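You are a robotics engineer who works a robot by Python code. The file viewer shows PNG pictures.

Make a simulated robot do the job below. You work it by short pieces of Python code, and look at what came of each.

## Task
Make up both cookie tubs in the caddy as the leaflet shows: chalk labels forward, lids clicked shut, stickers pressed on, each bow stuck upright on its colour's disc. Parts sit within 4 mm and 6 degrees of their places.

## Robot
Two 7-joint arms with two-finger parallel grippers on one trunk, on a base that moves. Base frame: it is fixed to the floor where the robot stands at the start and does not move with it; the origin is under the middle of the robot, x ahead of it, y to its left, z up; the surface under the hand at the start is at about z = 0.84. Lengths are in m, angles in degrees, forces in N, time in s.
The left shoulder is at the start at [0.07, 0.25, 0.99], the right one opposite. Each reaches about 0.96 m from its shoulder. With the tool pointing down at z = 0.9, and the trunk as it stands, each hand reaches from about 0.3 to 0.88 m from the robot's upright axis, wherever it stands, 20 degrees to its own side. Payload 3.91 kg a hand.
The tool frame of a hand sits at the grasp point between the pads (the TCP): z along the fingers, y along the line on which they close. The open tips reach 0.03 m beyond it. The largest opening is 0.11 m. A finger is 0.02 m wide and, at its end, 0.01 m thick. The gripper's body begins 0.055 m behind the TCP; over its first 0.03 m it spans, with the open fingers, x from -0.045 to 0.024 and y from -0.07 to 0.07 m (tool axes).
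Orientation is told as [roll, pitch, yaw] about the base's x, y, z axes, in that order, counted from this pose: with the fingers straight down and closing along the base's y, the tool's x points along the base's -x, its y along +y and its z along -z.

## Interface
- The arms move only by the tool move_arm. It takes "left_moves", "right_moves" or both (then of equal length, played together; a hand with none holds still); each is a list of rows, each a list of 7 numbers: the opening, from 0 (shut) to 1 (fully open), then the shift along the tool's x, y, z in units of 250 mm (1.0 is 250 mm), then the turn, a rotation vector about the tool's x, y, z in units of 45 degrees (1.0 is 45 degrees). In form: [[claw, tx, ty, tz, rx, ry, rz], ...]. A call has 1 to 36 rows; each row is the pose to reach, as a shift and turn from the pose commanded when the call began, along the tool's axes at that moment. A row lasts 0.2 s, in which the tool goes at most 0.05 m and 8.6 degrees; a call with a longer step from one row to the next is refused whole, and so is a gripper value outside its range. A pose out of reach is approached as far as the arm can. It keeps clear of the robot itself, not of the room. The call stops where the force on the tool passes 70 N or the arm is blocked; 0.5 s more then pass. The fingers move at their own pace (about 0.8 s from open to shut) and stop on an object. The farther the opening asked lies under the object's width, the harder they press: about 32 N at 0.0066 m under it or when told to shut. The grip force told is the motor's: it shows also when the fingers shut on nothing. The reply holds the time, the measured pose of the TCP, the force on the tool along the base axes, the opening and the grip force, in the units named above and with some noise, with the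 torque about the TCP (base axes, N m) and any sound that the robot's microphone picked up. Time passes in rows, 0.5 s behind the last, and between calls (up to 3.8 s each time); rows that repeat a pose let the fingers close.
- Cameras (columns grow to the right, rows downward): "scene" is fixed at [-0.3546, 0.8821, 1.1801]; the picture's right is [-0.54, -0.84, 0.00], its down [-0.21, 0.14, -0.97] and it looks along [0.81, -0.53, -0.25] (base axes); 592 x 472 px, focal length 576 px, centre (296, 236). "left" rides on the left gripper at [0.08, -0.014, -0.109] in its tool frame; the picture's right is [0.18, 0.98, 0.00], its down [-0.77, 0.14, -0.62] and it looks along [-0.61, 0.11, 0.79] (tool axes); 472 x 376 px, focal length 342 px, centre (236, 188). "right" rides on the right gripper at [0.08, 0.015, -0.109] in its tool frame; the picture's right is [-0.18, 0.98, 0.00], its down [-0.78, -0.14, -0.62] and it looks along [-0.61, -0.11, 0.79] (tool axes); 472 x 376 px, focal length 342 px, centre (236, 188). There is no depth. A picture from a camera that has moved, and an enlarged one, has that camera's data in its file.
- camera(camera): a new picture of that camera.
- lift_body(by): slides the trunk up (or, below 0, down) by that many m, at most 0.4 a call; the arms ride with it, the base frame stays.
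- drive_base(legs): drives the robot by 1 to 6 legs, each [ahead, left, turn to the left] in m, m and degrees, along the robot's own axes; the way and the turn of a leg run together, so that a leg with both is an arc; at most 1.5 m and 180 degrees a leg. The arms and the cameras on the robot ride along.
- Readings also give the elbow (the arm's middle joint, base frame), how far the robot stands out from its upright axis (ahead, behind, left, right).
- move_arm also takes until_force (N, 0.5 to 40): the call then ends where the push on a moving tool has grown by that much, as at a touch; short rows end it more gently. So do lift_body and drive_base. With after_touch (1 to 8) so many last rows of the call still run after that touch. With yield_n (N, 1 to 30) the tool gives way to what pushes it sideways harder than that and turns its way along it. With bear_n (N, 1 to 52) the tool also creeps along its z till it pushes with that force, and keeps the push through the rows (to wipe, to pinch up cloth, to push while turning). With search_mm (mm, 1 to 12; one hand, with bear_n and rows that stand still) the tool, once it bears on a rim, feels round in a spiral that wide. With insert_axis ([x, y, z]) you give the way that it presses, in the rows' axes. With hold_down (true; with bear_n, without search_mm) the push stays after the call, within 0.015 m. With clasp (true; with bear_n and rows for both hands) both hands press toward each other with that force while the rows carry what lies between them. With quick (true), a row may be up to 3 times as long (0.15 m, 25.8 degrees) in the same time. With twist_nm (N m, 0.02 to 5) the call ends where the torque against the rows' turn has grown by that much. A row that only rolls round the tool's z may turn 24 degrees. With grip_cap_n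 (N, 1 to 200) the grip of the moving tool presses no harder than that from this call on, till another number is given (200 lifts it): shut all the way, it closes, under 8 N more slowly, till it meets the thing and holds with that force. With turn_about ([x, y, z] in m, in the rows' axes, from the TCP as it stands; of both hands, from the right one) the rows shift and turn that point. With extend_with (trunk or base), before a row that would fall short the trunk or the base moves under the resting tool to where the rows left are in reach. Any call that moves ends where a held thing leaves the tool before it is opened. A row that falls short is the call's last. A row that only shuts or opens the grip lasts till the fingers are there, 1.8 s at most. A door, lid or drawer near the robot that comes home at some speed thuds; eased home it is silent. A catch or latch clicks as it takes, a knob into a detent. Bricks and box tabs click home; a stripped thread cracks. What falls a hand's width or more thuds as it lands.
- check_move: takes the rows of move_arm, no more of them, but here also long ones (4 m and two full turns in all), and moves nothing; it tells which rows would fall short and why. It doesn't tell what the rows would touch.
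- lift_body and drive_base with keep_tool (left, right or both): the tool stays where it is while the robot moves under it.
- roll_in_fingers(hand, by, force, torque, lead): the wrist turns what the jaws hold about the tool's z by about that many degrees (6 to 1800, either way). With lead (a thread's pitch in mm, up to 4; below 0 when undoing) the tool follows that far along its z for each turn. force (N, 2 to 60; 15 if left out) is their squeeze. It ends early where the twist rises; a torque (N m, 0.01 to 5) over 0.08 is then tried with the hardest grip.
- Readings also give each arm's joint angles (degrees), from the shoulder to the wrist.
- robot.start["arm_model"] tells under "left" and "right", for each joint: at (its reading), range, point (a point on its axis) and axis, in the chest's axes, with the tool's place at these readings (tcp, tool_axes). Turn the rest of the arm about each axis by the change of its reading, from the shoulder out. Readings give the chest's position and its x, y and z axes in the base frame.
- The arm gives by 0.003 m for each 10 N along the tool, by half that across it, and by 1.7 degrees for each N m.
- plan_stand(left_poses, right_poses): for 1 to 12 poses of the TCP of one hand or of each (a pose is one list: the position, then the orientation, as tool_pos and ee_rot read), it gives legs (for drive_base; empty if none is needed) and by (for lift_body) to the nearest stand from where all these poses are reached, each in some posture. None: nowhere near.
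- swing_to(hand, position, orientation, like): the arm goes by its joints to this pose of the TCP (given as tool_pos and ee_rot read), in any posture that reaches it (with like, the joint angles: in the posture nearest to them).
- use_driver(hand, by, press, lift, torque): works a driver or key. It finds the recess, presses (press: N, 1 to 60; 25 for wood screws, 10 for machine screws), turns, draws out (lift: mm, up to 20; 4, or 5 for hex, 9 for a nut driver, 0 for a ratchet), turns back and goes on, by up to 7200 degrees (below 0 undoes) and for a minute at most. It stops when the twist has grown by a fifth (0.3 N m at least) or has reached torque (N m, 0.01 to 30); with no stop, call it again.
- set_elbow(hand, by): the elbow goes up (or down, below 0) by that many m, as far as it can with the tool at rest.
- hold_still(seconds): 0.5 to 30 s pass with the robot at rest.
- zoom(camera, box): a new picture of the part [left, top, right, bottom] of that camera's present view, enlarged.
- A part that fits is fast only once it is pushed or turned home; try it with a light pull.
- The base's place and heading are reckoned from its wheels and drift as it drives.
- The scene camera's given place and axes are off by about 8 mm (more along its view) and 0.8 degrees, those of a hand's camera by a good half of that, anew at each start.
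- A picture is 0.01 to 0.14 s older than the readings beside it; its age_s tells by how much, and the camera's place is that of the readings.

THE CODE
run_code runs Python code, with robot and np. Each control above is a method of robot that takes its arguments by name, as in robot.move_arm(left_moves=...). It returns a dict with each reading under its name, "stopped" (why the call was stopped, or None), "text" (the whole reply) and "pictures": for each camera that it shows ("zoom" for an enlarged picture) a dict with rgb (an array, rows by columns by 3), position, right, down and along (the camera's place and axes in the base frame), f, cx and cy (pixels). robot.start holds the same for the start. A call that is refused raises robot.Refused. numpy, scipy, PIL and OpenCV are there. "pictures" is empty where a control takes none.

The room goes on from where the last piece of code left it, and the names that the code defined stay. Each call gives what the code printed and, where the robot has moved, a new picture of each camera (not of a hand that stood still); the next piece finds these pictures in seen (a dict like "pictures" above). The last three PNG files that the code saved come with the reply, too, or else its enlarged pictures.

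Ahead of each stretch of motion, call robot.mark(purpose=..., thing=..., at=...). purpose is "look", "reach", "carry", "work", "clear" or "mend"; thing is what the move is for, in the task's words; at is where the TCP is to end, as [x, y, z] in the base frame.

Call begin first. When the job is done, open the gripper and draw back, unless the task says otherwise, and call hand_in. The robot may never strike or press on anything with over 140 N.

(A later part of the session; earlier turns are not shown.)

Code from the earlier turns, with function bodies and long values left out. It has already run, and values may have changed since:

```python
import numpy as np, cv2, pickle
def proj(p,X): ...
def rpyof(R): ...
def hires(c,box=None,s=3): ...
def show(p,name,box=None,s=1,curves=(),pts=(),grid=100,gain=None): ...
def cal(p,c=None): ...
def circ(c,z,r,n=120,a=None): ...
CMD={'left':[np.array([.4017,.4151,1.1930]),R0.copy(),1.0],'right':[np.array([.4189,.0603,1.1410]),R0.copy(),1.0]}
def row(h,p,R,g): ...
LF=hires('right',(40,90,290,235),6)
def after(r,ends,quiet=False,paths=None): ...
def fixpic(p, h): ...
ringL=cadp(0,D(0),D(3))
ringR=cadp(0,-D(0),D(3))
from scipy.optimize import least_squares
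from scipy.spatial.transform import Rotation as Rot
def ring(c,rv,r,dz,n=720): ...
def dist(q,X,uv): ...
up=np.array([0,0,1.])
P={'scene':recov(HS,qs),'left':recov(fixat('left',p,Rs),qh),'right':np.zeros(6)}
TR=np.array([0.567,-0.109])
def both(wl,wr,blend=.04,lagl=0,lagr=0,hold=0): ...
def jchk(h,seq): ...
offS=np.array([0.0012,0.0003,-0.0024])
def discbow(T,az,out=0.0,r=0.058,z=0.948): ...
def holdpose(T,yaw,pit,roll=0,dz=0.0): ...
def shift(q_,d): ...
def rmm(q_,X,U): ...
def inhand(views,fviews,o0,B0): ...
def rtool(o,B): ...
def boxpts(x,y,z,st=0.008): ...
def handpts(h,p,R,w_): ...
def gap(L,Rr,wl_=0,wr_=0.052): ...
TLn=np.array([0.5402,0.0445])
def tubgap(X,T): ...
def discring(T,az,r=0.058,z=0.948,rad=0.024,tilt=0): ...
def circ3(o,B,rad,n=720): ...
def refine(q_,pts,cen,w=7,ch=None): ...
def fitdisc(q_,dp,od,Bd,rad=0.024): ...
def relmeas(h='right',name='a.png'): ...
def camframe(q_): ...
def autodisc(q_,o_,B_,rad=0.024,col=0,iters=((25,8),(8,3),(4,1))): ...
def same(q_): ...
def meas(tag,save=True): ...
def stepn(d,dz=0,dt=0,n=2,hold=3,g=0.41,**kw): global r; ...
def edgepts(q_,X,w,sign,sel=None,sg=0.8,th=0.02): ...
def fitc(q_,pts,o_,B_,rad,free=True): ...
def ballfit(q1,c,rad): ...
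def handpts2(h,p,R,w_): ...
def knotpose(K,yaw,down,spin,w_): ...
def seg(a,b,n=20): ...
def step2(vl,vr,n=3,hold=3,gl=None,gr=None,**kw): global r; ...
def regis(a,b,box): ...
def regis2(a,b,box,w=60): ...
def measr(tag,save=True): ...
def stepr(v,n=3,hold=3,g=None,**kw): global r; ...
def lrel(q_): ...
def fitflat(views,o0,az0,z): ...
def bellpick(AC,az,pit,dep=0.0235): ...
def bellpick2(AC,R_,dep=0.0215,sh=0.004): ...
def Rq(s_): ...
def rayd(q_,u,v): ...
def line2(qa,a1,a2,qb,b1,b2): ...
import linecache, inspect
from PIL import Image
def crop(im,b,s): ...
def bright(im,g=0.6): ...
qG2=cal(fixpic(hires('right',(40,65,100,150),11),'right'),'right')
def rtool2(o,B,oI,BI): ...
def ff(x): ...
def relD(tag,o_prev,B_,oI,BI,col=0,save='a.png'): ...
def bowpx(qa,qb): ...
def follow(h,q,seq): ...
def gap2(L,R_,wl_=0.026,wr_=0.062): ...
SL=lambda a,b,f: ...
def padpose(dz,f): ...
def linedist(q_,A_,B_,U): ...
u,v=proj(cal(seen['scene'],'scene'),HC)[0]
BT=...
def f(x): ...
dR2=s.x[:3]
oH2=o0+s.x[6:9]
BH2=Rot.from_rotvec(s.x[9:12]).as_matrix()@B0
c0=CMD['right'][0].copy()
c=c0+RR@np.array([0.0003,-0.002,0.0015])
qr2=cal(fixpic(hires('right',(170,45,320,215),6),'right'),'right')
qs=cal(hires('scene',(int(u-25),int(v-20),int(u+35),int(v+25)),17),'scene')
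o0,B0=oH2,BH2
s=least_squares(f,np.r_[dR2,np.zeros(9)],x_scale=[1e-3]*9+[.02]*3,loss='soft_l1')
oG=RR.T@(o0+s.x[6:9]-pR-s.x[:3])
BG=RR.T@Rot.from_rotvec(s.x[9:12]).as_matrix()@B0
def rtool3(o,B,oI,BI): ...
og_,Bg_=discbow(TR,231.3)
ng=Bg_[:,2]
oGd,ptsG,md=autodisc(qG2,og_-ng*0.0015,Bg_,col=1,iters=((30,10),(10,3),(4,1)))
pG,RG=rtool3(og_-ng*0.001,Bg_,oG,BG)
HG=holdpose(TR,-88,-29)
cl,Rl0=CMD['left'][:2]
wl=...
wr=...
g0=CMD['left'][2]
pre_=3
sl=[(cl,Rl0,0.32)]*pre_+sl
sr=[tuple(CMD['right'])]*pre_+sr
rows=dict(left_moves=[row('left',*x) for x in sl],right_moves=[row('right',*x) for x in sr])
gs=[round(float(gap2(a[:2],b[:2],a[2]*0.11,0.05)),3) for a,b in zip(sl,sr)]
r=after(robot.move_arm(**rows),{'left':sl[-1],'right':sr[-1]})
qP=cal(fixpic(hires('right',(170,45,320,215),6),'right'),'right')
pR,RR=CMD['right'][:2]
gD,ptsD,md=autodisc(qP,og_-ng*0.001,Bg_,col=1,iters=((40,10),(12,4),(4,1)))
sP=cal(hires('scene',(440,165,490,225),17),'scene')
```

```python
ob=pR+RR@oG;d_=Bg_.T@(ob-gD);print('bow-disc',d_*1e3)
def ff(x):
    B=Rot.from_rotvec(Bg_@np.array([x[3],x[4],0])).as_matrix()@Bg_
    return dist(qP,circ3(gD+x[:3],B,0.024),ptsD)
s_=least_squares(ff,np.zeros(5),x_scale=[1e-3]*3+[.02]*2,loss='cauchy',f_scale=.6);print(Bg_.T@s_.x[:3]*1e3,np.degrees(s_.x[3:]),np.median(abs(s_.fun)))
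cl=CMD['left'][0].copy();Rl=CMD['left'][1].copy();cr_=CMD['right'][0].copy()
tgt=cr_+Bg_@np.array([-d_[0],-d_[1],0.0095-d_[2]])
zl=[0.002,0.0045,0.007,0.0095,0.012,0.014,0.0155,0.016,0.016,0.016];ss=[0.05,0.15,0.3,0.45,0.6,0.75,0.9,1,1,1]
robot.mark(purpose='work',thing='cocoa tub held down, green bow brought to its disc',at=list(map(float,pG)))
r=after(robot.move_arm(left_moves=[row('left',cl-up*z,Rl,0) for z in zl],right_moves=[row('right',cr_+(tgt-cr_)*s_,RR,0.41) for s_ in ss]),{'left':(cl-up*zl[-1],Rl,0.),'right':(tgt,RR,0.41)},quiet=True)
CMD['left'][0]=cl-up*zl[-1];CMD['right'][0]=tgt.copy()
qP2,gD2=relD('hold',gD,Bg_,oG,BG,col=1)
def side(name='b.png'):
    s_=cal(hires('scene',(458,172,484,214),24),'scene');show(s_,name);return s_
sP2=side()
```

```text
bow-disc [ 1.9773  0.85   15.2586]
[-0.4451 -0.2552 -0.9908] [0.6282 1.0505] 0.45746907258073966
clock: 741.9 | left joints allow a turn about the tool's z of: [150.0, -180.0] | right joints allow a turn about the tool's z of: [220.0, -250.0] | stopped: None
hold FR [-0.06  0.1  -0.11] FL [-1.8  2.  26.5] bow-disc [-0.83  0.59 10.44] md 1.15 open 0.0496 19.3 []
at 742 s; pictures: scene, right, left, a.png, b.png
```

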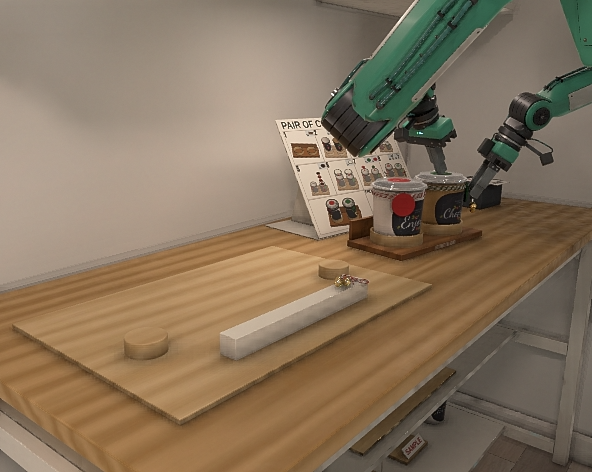

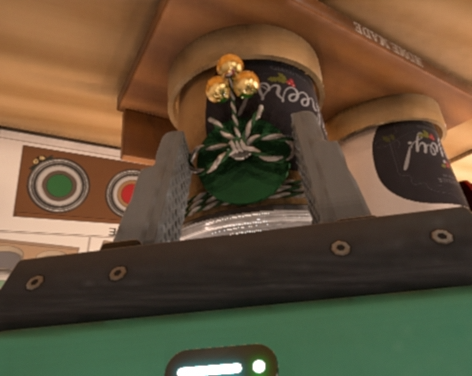

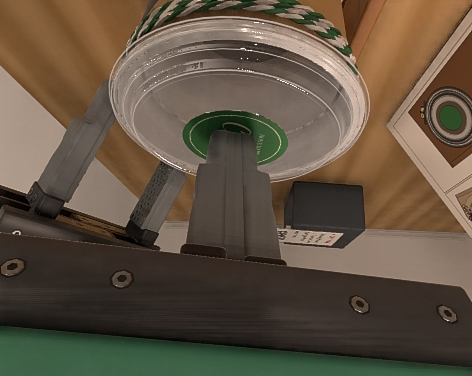

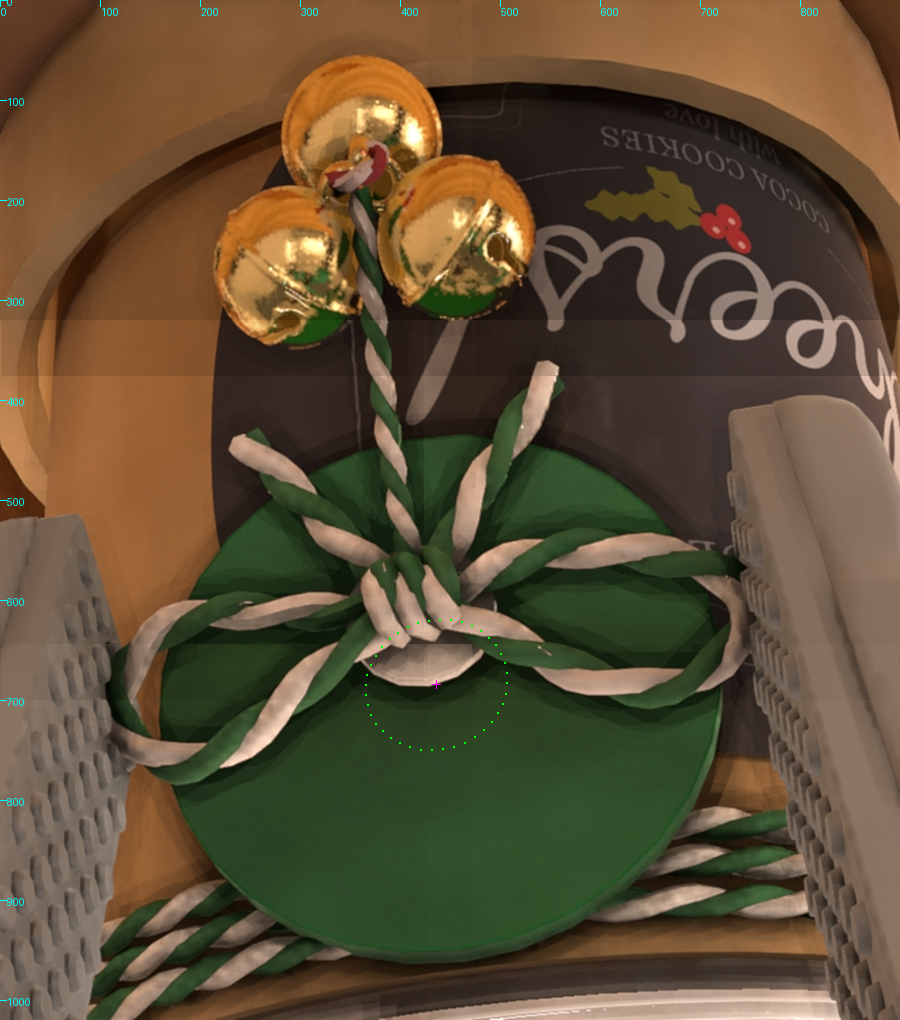

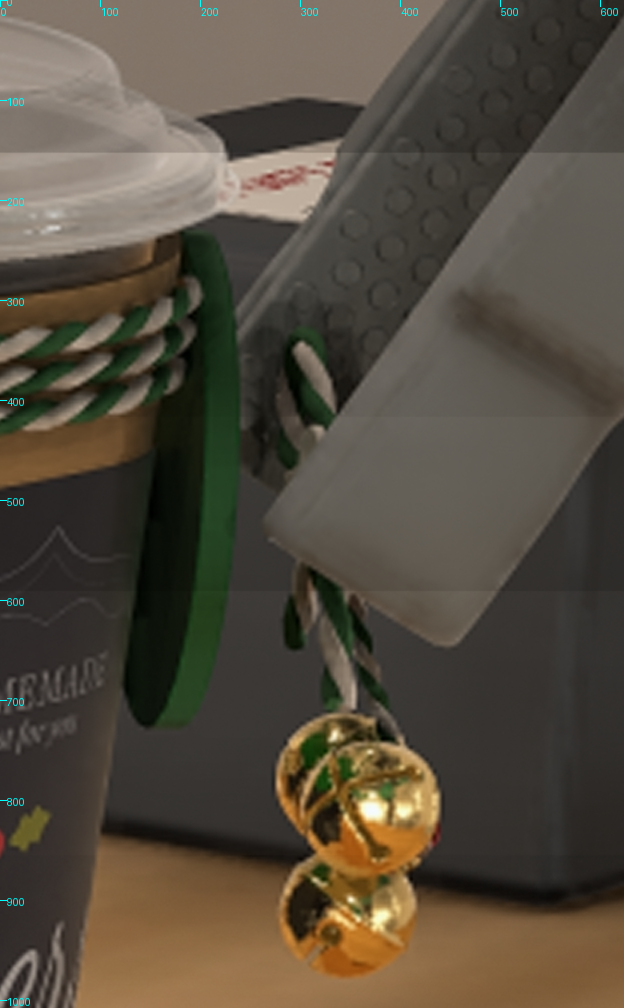

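```python
robot.mark(purpose='work',thing='green bow',at=list(map(float,CMD['right'][0]-ng*0.016)))
c=CMD['right'][0].copy()
sr=[(c+Bg_@np.array([0.0008*a,-0.0005*a,-b]),RR,0.41) for a,b in ((0.7,0.001),(1,0.003),(1,0.0055),(1,0.0073),(1,0.0084),(1,0.0084),(1,0.0084),(1,0.0084))]
r=after(robot.move_arm(right_moves=[row('right',*x) for x in sr]),{'right':sr[-1]},quiet=True);CMD['right'][0]=sr[-1][0].copy()
qP3,gD3=relD('gap',gD2,Bg_,oG,BG,col=1);sP3=side()
```

```text
clock: 743.6 | right joints allow a turn about the tool's z of: [220.0, -250.0] | stopped: None
gap FR [-0.03  0.02 -0.14] FL [-1.2  1.1 25.7] bow-disc [ 1.15 -0.01  1.86] md 1.03 open 0.0496 18.8 []
at 744 s; pictures: scene, right, a.png, b.png
```

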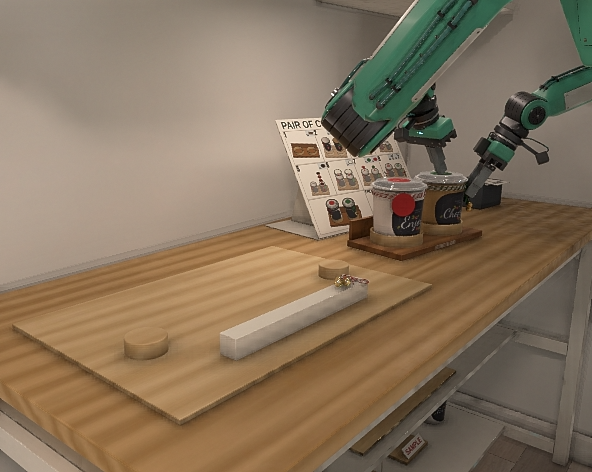

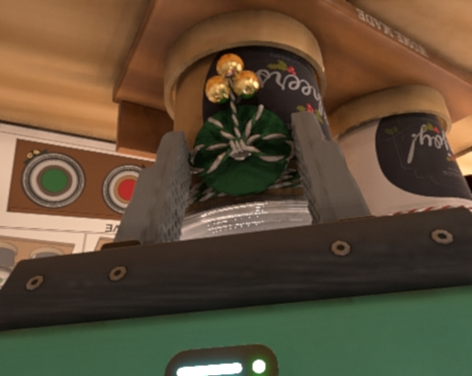

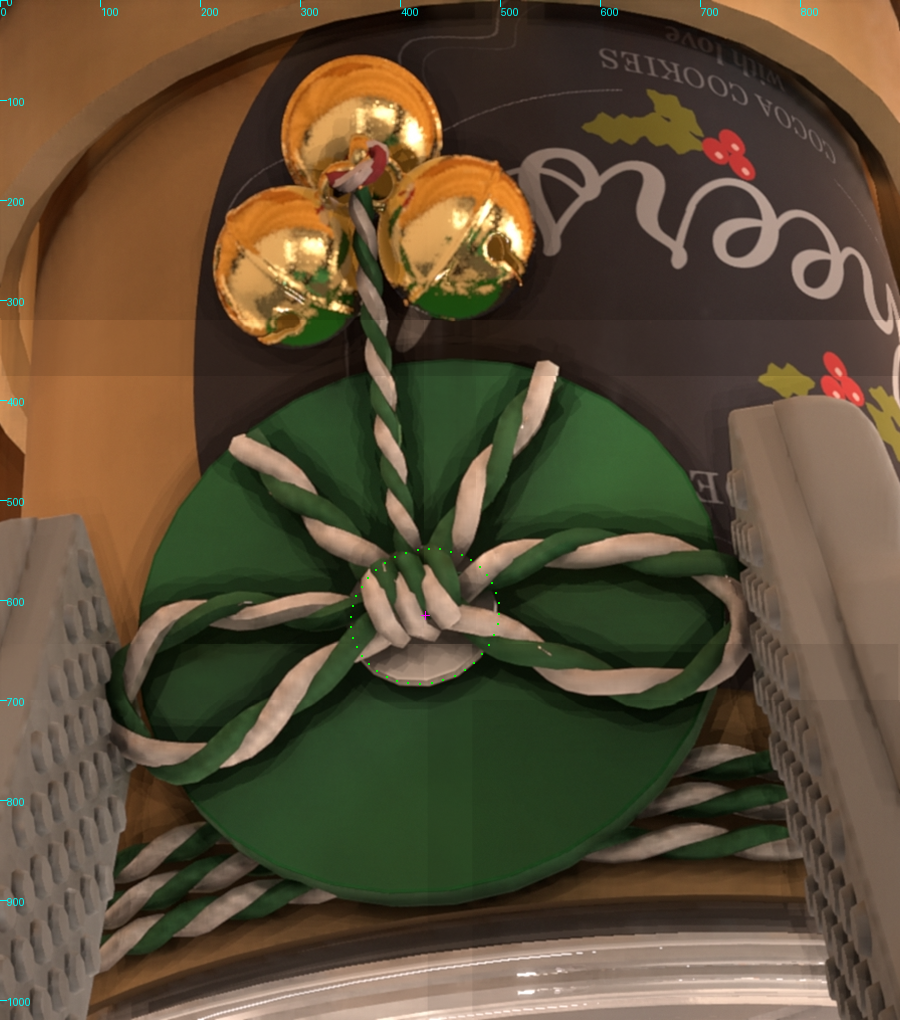

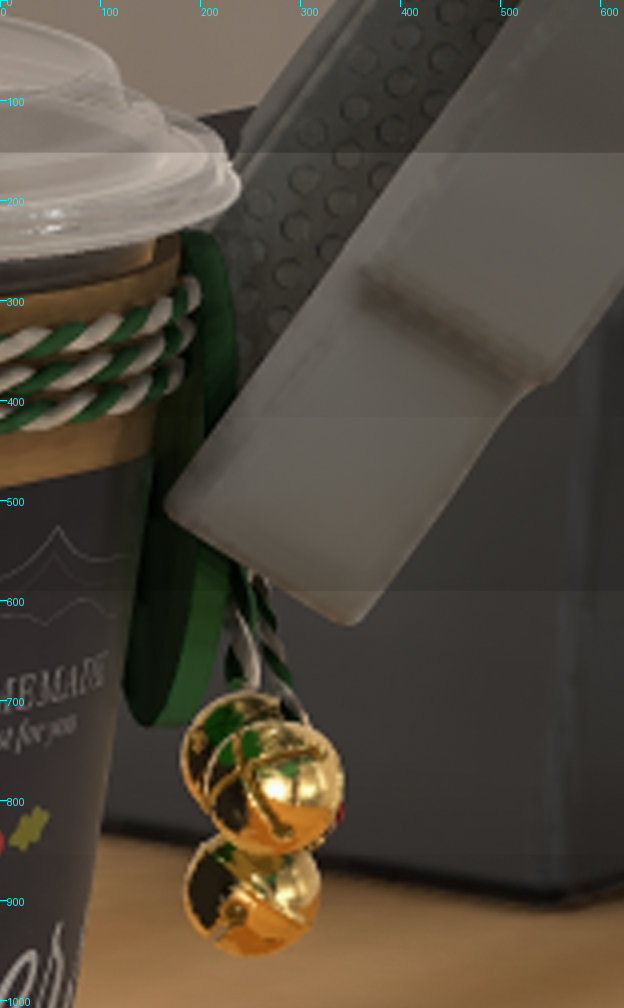

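```python
cG0=CMD['right'][0].copy()
c=cG0
sr=[(c+Bg_@np.array([-a,0,-b]),RR,0.41) for a,b in ((0.0007,0.0),(0.0008,0.0008),(0.0008,0.0016),(0.0008,0.0024),(0.0006,0.0032))];sr+=[sr[-1]]*6
r=after(robot.move_arm(right_moves=[row('right',*x) for x in sr]),{'right':sr[-1]},quiet=True);CMD['right'][0]=sr[-1][0].copy()
qP4,gD4=relD('press',gD3,Bg_,oG,BG,col=1);sP4=side();print(bowpx(qP3,qP4))
```

```text
clock: 745.9 | right joints allow a turn about the tool's z of: [220.0, -250.0] | stopped: None
press FR [-0.27  0.22  0.38] FL [-0.8  1.1 25.6] bow-disc [1.6  0.25 1.34] md 0.56 open 0.0496 19.3 []
(array([-0.1, -0.2]), array([-0.1, -0.2]), array([-0., -0.]))
at 746 s; pictures: scene, a.png, b.png
```

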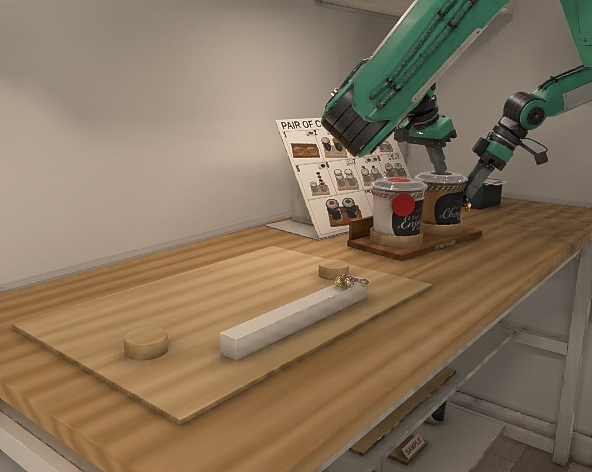

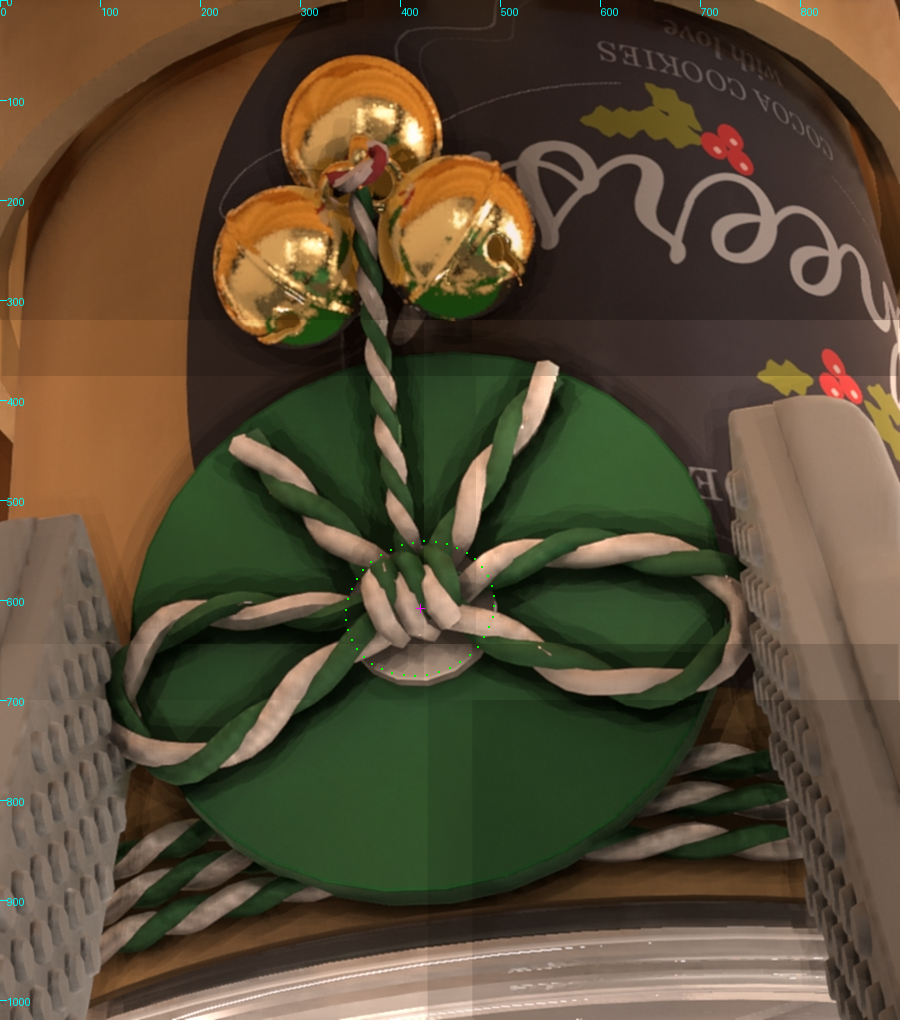

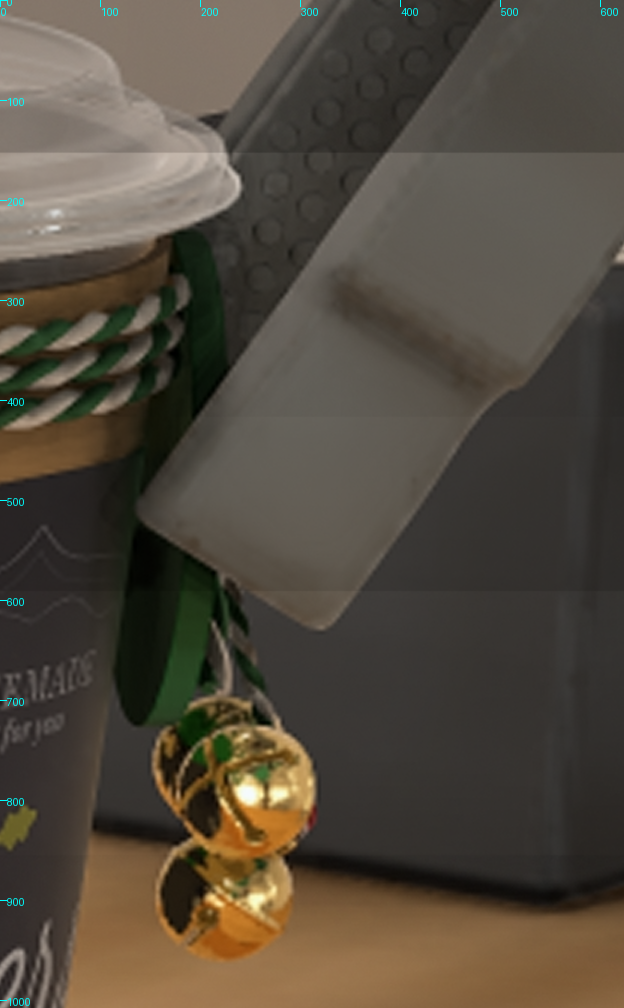

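```python
stepr(Bg_@np.array([-0.0002,0,-0.0026]),n=4,hold=6)
qP5,gD5=relD('press2',gD4,Bg_,oG,BG,col=1);sP5=side();print(bowpx(qP3,qP5))
```

```text
clock: 748.0 | right joints allow a turn about the tool's z of: [220.0, -250.0] | stopped: None
press2 FR [ 0.83 -0.26  2.8 ] FL [-0.6  1.5 25.4] bow-disc [1.67 0.25 1.47] md 0.55 open 0.0496 18.3 []
(array([-0.5, -0.2]), array([-0.1, -0.3]), array([0.2, 0.9]))
at 748 s; pictures: scene, a.png, b.png
```

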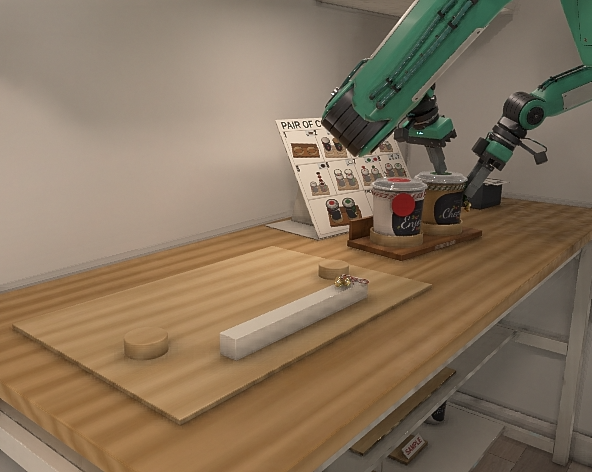

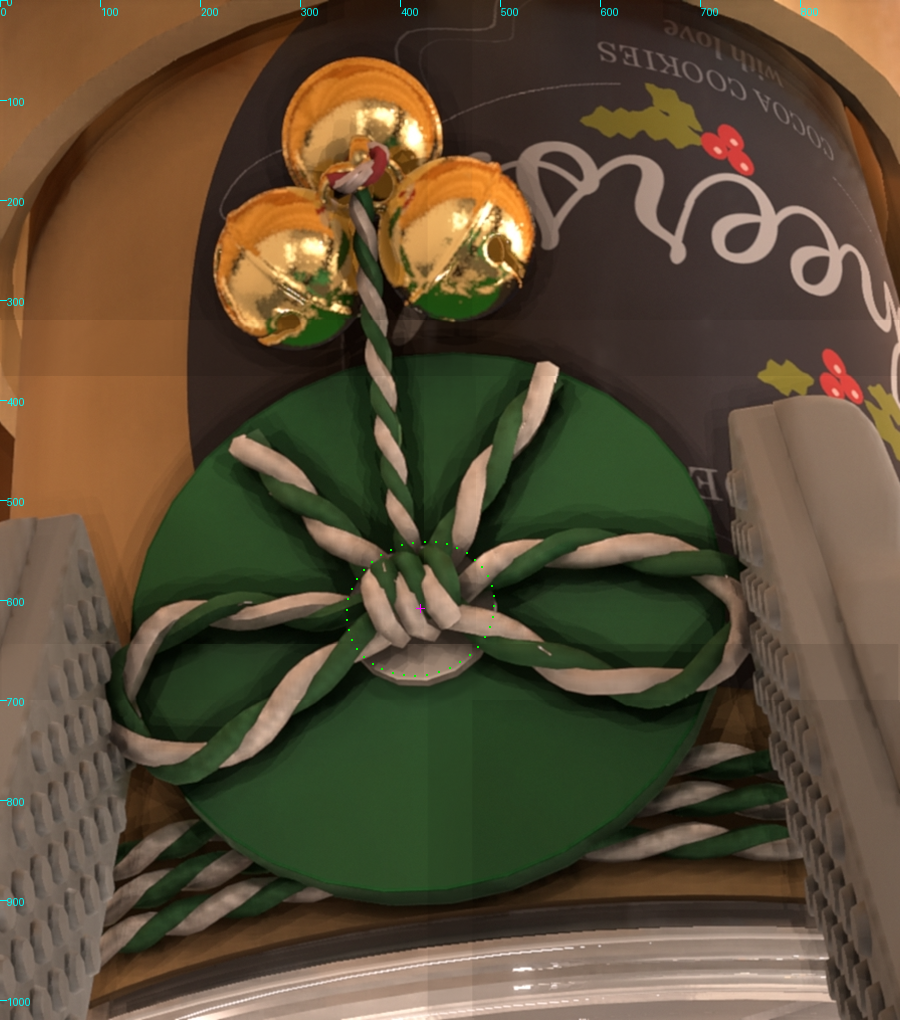

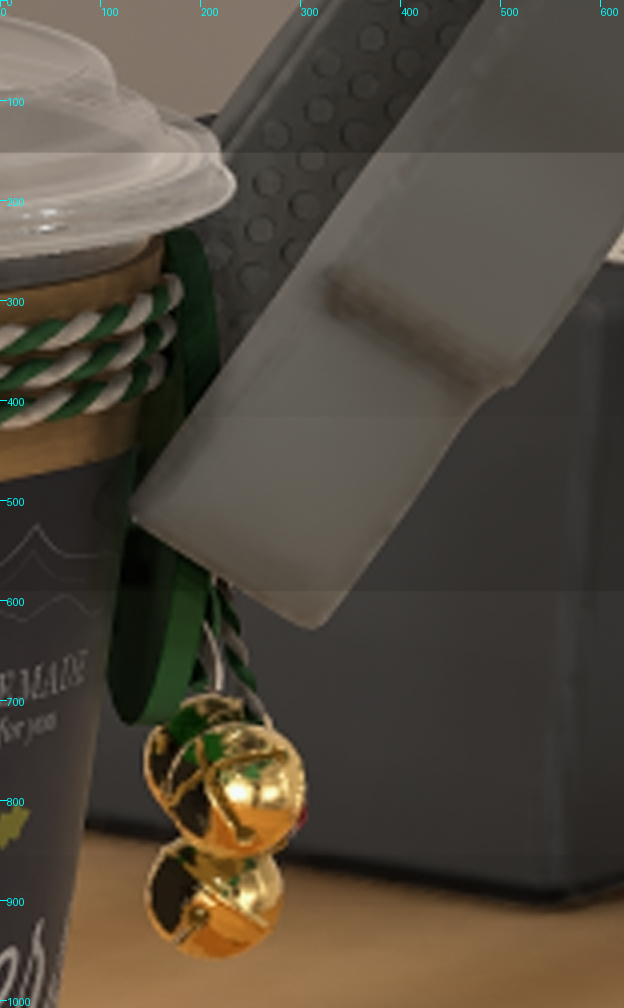

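```python
stepr(Bg_@np.array([0.001,0,-0.0068]),n=8,hold=8,g=0.37,grip_cap_n=28);CMD['right'][2]=0.37
qP6,gD6=relD('press3',gD5,Bg_,oG,BG,col=1);sP6=side();print(bowpx(qP3,qP6))
```

```text
clock: 751.4 | right joints allow a turn about the tool's z of: [220.0, -250.0] | stopped: None
press3 FR [ 4.5  -0.76 18.72] FL [ 1.2  4.1 24.9] bow-disc [ 3.86  0.41 -3.92] md 1.46 open 0.0493 25.1 []
(array([-1.7, -3.7]), array([-1.7, -4. ]), array([-0.3, -4. ]))
at 751 s; pictures: scene, a.png, b.png
```

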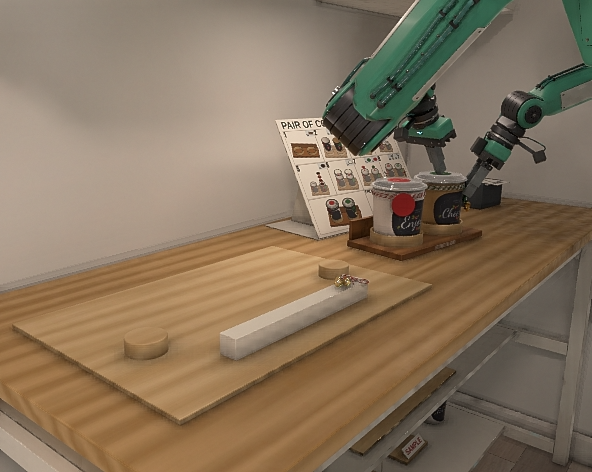

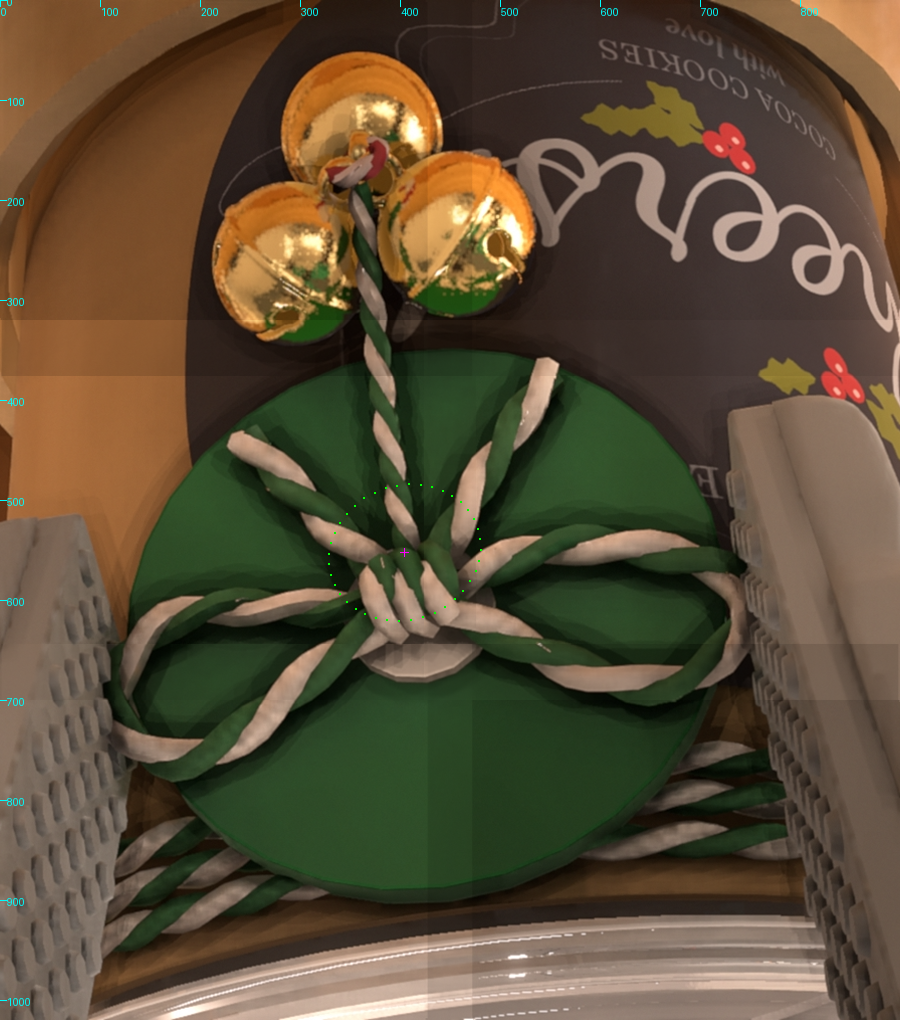

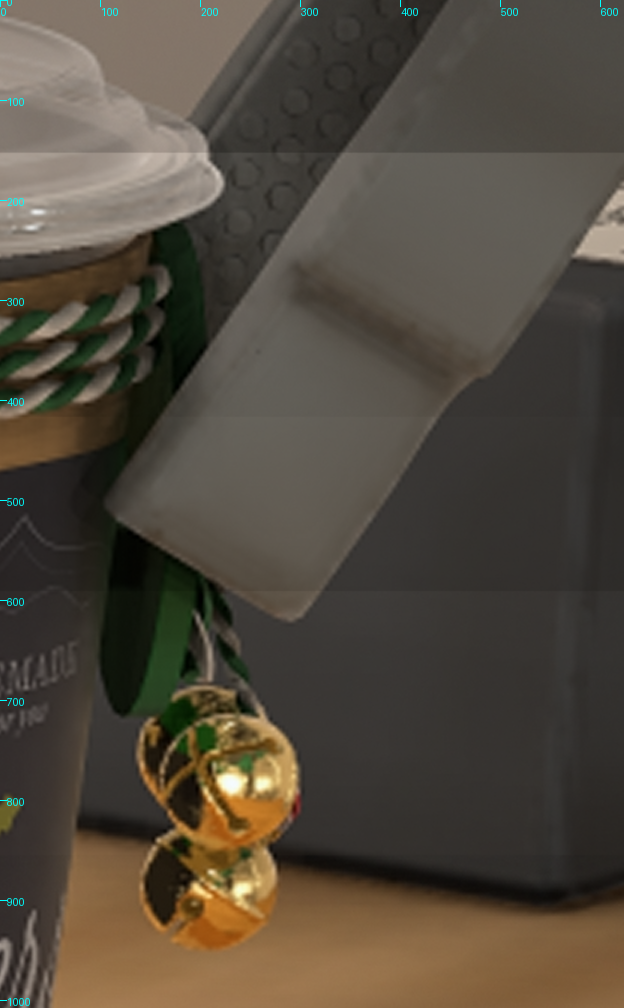

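```python
stepr(Bg_@np.array([-0.0011,0,0.0062]),n=6,hold=3)
qP7,gD7=relD('eased',gD5,Bg_,oG,BG,col=1,save=None);sP7=side('c.png');print(bowpx(qP3,qP7))
stepr(Bg_@np.array([0.0,0,0.0012]),n=3,hold=4,grip_cap_n=1)
qP8,gD8=relD('slack',gD7,Bg_,oG,BG,col=1,save=None);print(bowpx(qP3,qP8))
stepr(Bg_@np.array([0.0,0,0.0025]),n=4,hold=3)
qP9,gD9=relD('back',gD8,Bg_,oG,BG,col=1);sP9=side();print(bowpx(qP3,qP9))
```

```text
clock: 753.3 | right joints allow a turn about the tool's z of: [220.0, -250.0] | stopped: None
eased FR [ 2.54 -1.07  4.88] FL [ 0.2  3.  25.5] bow-disc [1.35 0.23 0.22] md 0.66 open 0.0493 24.8 []
(array([-1.4, -3.4]), array([-1.8, -3.9]), array([-0.8, -5.5]))
clock: 754.8 | right joints allow a turn about the tool's z of: [220.0, -250.0] | stopped: None
slack FR [0.36 0.02 0.1 ] FL [-0.4  1.8 25.3] bow-disc [ 1.22  0.33 -0.12] md 0.81 open 0.0504 2.9 []
(array([-1.8, -3.5]), array([-1.6, -4.1]), array([-0.7, -6.5]))
clock: 756.3 | right joints allow a turn about the tool's z of: [220.0, -250.0] | stopped: None
back FR [ 0.33  0.19 -0.04] FL [-0.   1.7 25.3] bow-disc [-0.12  0.23  1.34] md 0.66 open 0.0504 3.4 []
(array([-1.9, -3.4]), array([-1.5, -3.7]), array([-0.5, -5.9]))
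at 756 s; pictures: scene, right, c.png, a.png, b.png
```

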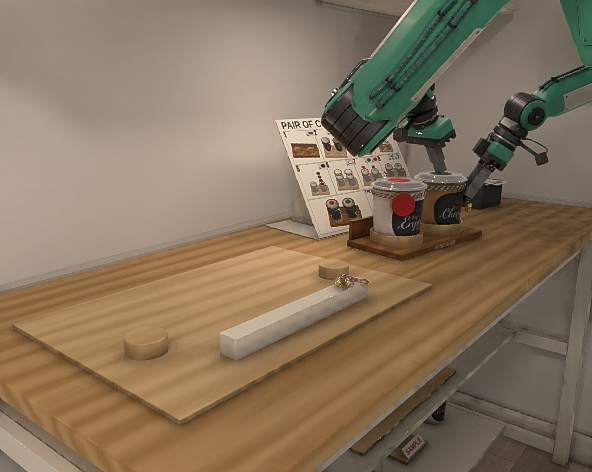

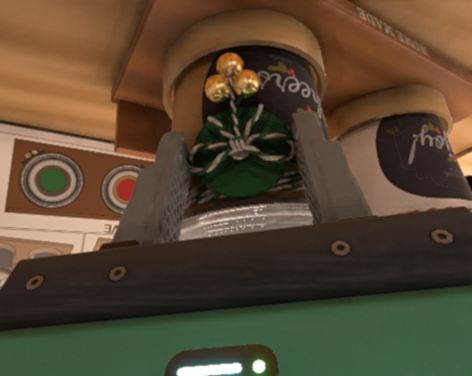

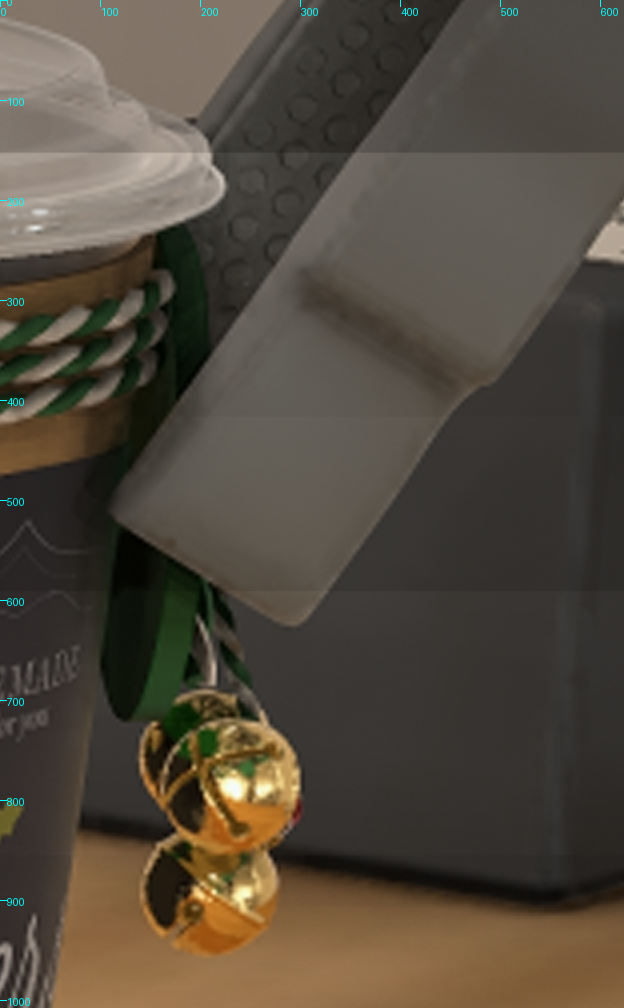

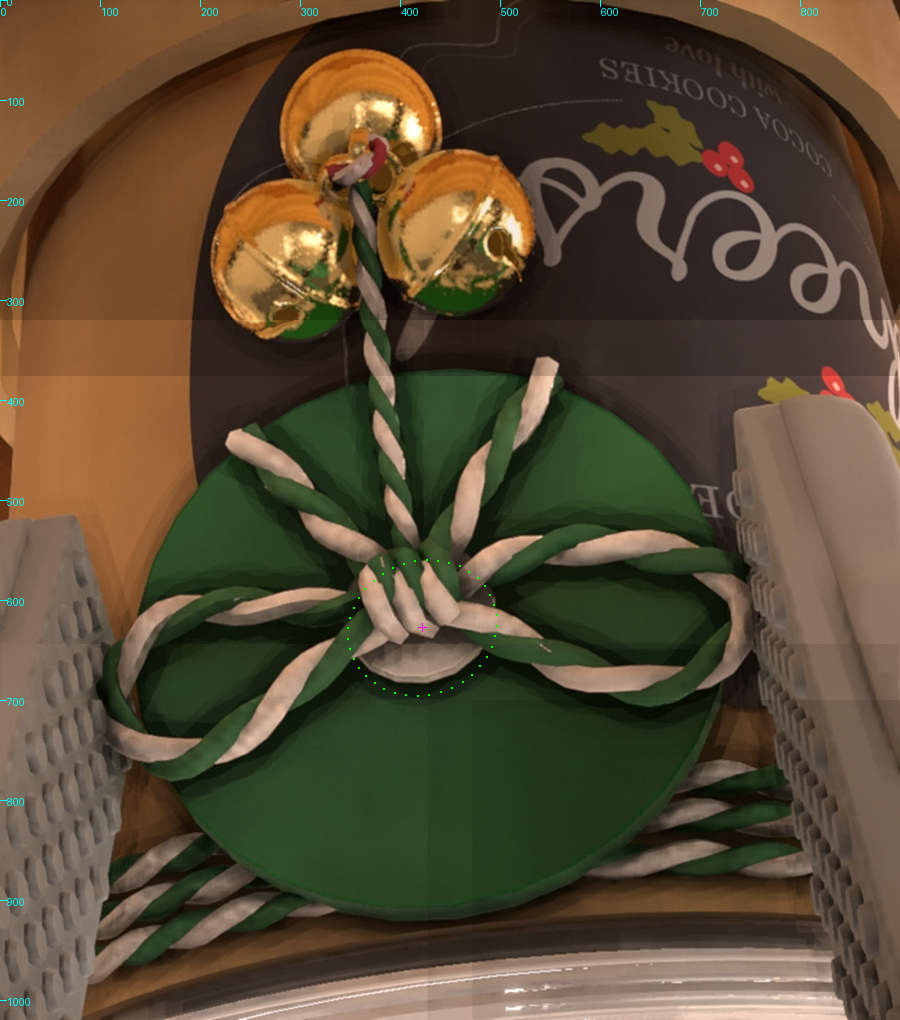

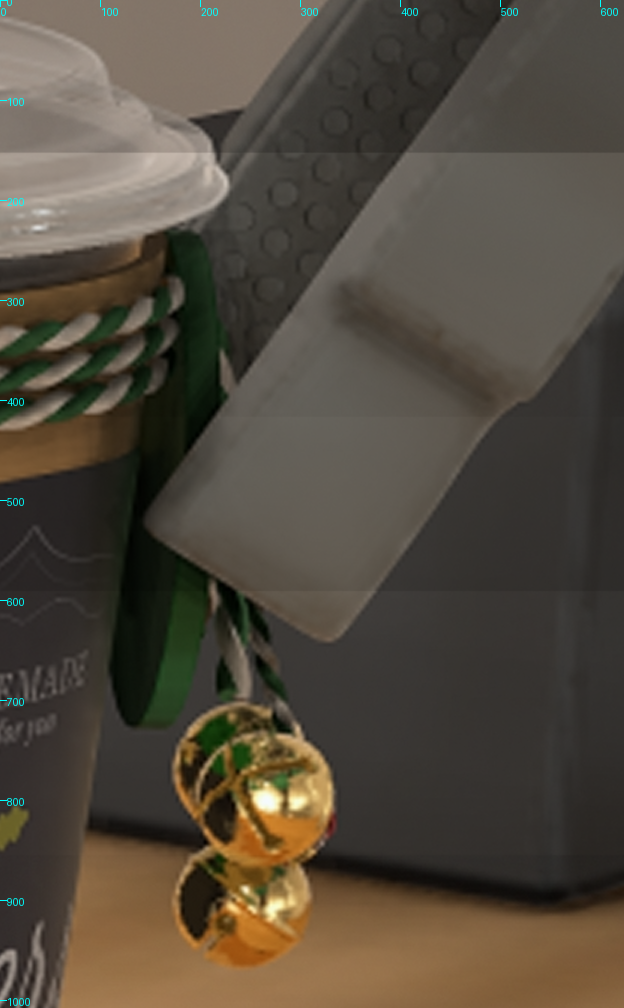

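```python
import re
hits=0
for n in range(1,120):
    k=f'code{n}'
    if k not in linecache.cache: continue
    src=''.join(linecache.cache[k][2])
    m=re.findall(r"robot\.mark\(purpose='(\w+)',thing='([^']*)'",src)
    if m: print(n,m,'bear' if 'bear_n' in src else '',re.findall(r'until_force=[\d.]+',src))
```

```text
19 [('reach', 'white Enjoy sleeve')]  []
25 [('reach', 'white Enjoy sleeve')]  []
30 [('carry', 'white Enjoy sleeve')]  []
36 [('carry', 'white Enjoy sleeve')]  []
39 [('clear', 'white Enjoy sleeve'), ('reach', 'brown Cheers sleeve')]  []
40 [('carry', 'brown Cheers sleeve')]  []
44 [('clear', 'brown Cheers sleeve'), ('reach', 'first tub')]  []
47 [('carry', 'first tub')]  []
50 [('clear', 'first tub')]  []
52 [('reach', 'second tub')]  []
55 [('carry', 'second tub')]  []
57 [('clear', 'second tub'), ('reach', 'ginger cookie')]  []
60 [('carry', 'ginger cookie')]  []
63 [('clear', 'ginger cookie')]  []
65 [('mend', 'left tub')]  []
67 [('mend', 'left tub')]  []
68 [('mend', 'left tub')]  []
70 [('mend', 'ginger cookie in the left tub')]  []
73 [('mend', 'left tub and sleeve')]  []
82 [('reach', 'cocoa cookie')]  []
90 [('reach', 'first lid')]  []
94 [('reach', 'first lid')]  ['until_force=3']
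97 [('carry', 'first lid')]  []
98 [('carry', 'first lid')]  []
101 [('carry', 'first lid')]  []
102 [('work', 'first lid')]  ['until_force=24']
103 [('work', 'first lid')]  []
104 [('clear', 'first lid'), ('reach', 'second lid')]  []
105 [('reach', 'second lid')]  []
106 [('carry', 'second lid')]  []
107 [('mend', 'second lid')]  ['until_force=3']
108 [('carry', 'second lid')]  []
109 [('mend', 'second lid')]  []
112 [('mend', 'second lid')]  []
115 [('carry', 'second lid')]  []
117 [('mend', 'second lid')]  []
at 756 s; pictures: none, as the robot has not moved
```

```python
print(ringL,ringR,TLn,TR,P['cad'],{k:P[k] for k in P if k in('D','cd','sl','tub','dim')},[k for k in P])
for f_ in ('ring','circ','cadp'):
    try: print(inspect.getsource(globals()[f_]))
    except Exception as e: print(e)
print(ring(1)(),ring(-1)())
qW=cal(fixpic(hires('right',(140,0,350,240),5),'right'),'right')
cR_,zR_,rR_=ring(-1)()
show(qW,'a.png',curves=[proj(qW,circ(cR_,zR_,rR_)),proj(qW,circ(cR_,ringR[2],0.0475)),proj(qW,circ(cR_,ringR[2]+0.1151,0.0541))])
sW=cal(hires('scene',(360,165,480,255),9),'scene');sW=shift(sW,offS)
show(sW,'b.png',curves=[proj(sW,circ(*ring(s_)())) for s_ in (1,-1)]+[proj(sW,circ(c_[:2],c_[2]+0.1151,0.0541)) for c_ in (ringL,ringR)])
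```

```text
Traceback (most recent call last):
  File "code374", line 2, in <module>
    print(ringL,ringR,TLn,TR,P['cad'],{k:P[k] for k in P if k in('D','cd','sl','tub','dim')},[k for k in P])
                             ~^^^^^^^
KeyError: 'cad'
at 756 s; pictures: none, as the robot has not moved
```

```python
qW=cal(fixpic(hires('right',(145,0,345,200),5),'right'),'right')
show(qW,'a.png',curves=[proj(qW,circ(ringR,0.8815,0.0555)),proj(qW,circ(ringR,0.8815,0.0515)),proj(qW,circ(ringR,ringR[2],0.0475))])
sW=cal(hires('scene',(360,165,480,255),9),'scene');sW=shift(sW,offS)
show(sW,'b.png',curves=[proj(sW,circ(c_,0.8815,0.0555)) for c_ in (ringL,ringR)]+[proj(sW,circ(c_[:2],c_[2]+0.1151,0.0541)) for c_ in (ringL,ringR)])
```

```text
at 756 s; pictures: a.png, b.png
```

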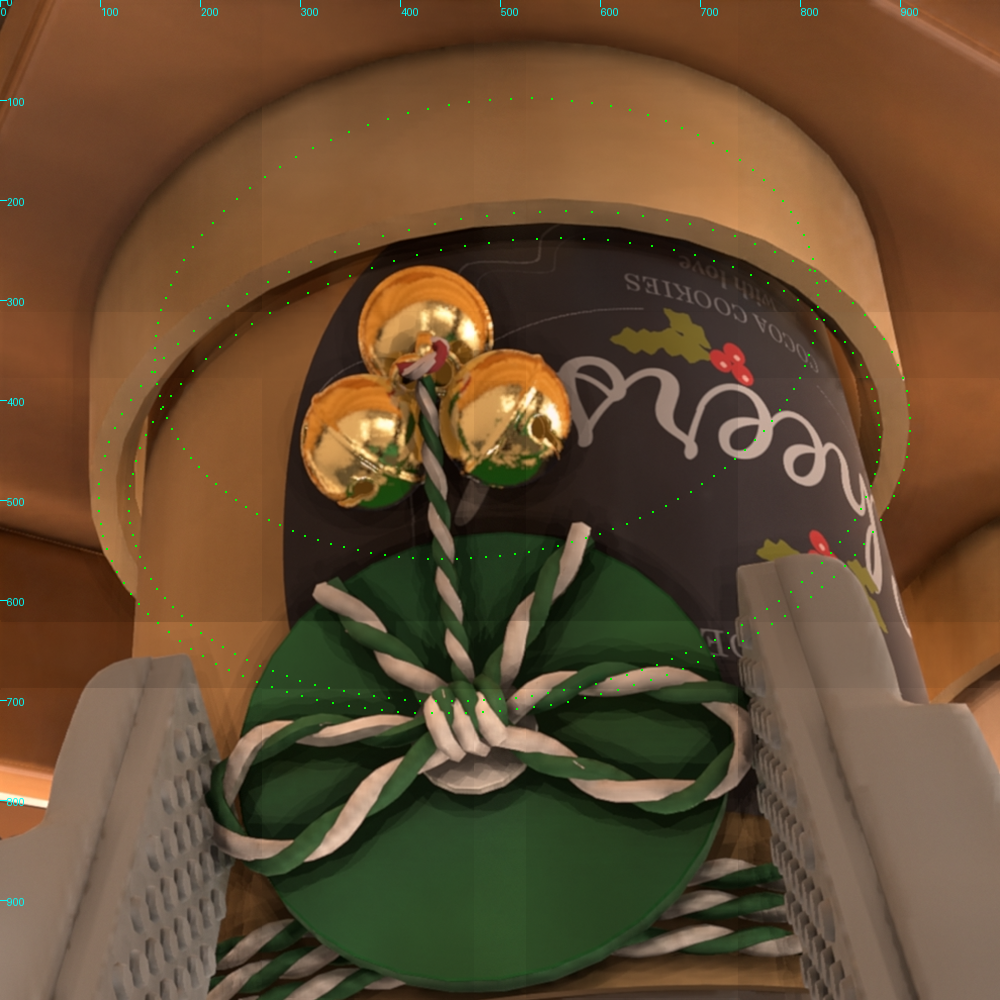

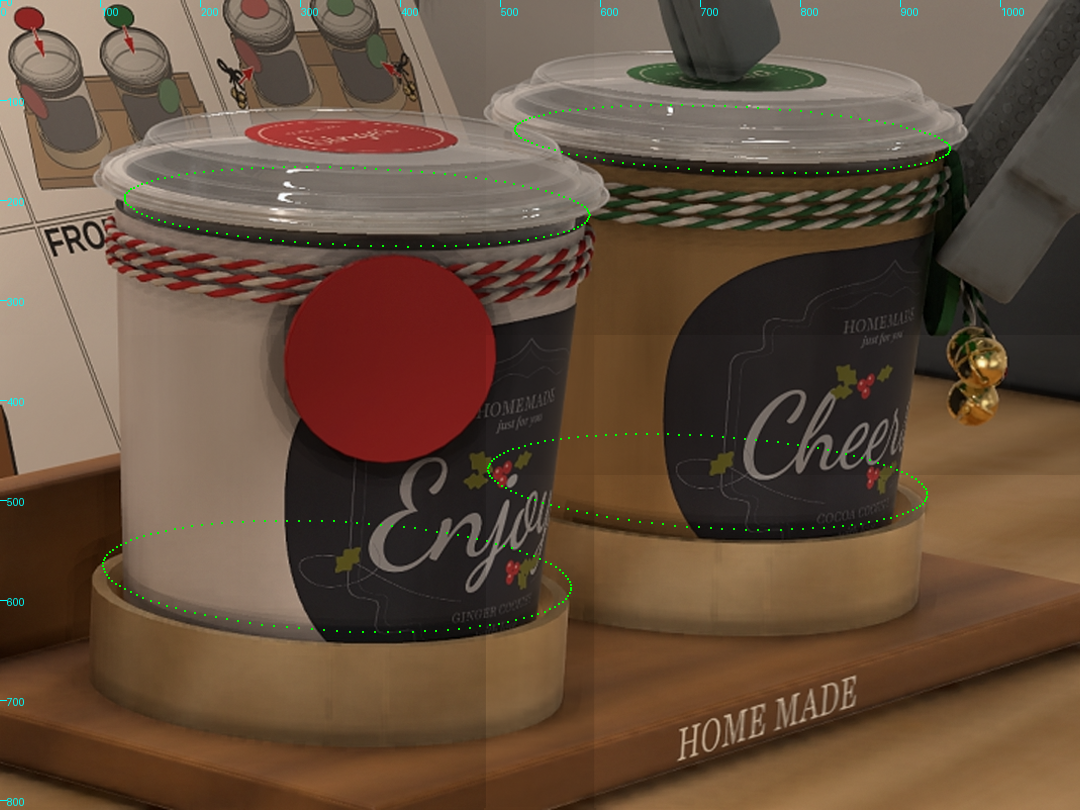

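```python
print({k:LF[k] for k in ('f','cx','cy','position','along')})
Image.fromarray(bright(crop(LF['rgb'],(1010,220,1390,515),4),0.65)).save('/tmp/a.png')
Image.fromarray(bright(crop(LF['rgb'],(1040,305,1125,405),11),0.55)).save('/tmp/b.png')
Image.fromarray(bright(crop(LF['rgb'],(1270,355,1355,455),11),0.55)).save('/tmp/c.png')
```

```text
{'f': 2055.0, 'cx': 1176.0, 'cy': 588.0, 'position': array([ 0.3171, -0.376 ,  1.0842]), 'along': array([ 0.6878,  0.6932, -0.2155])}
at 756 s; pictures: a.png, b.png, c.png
```

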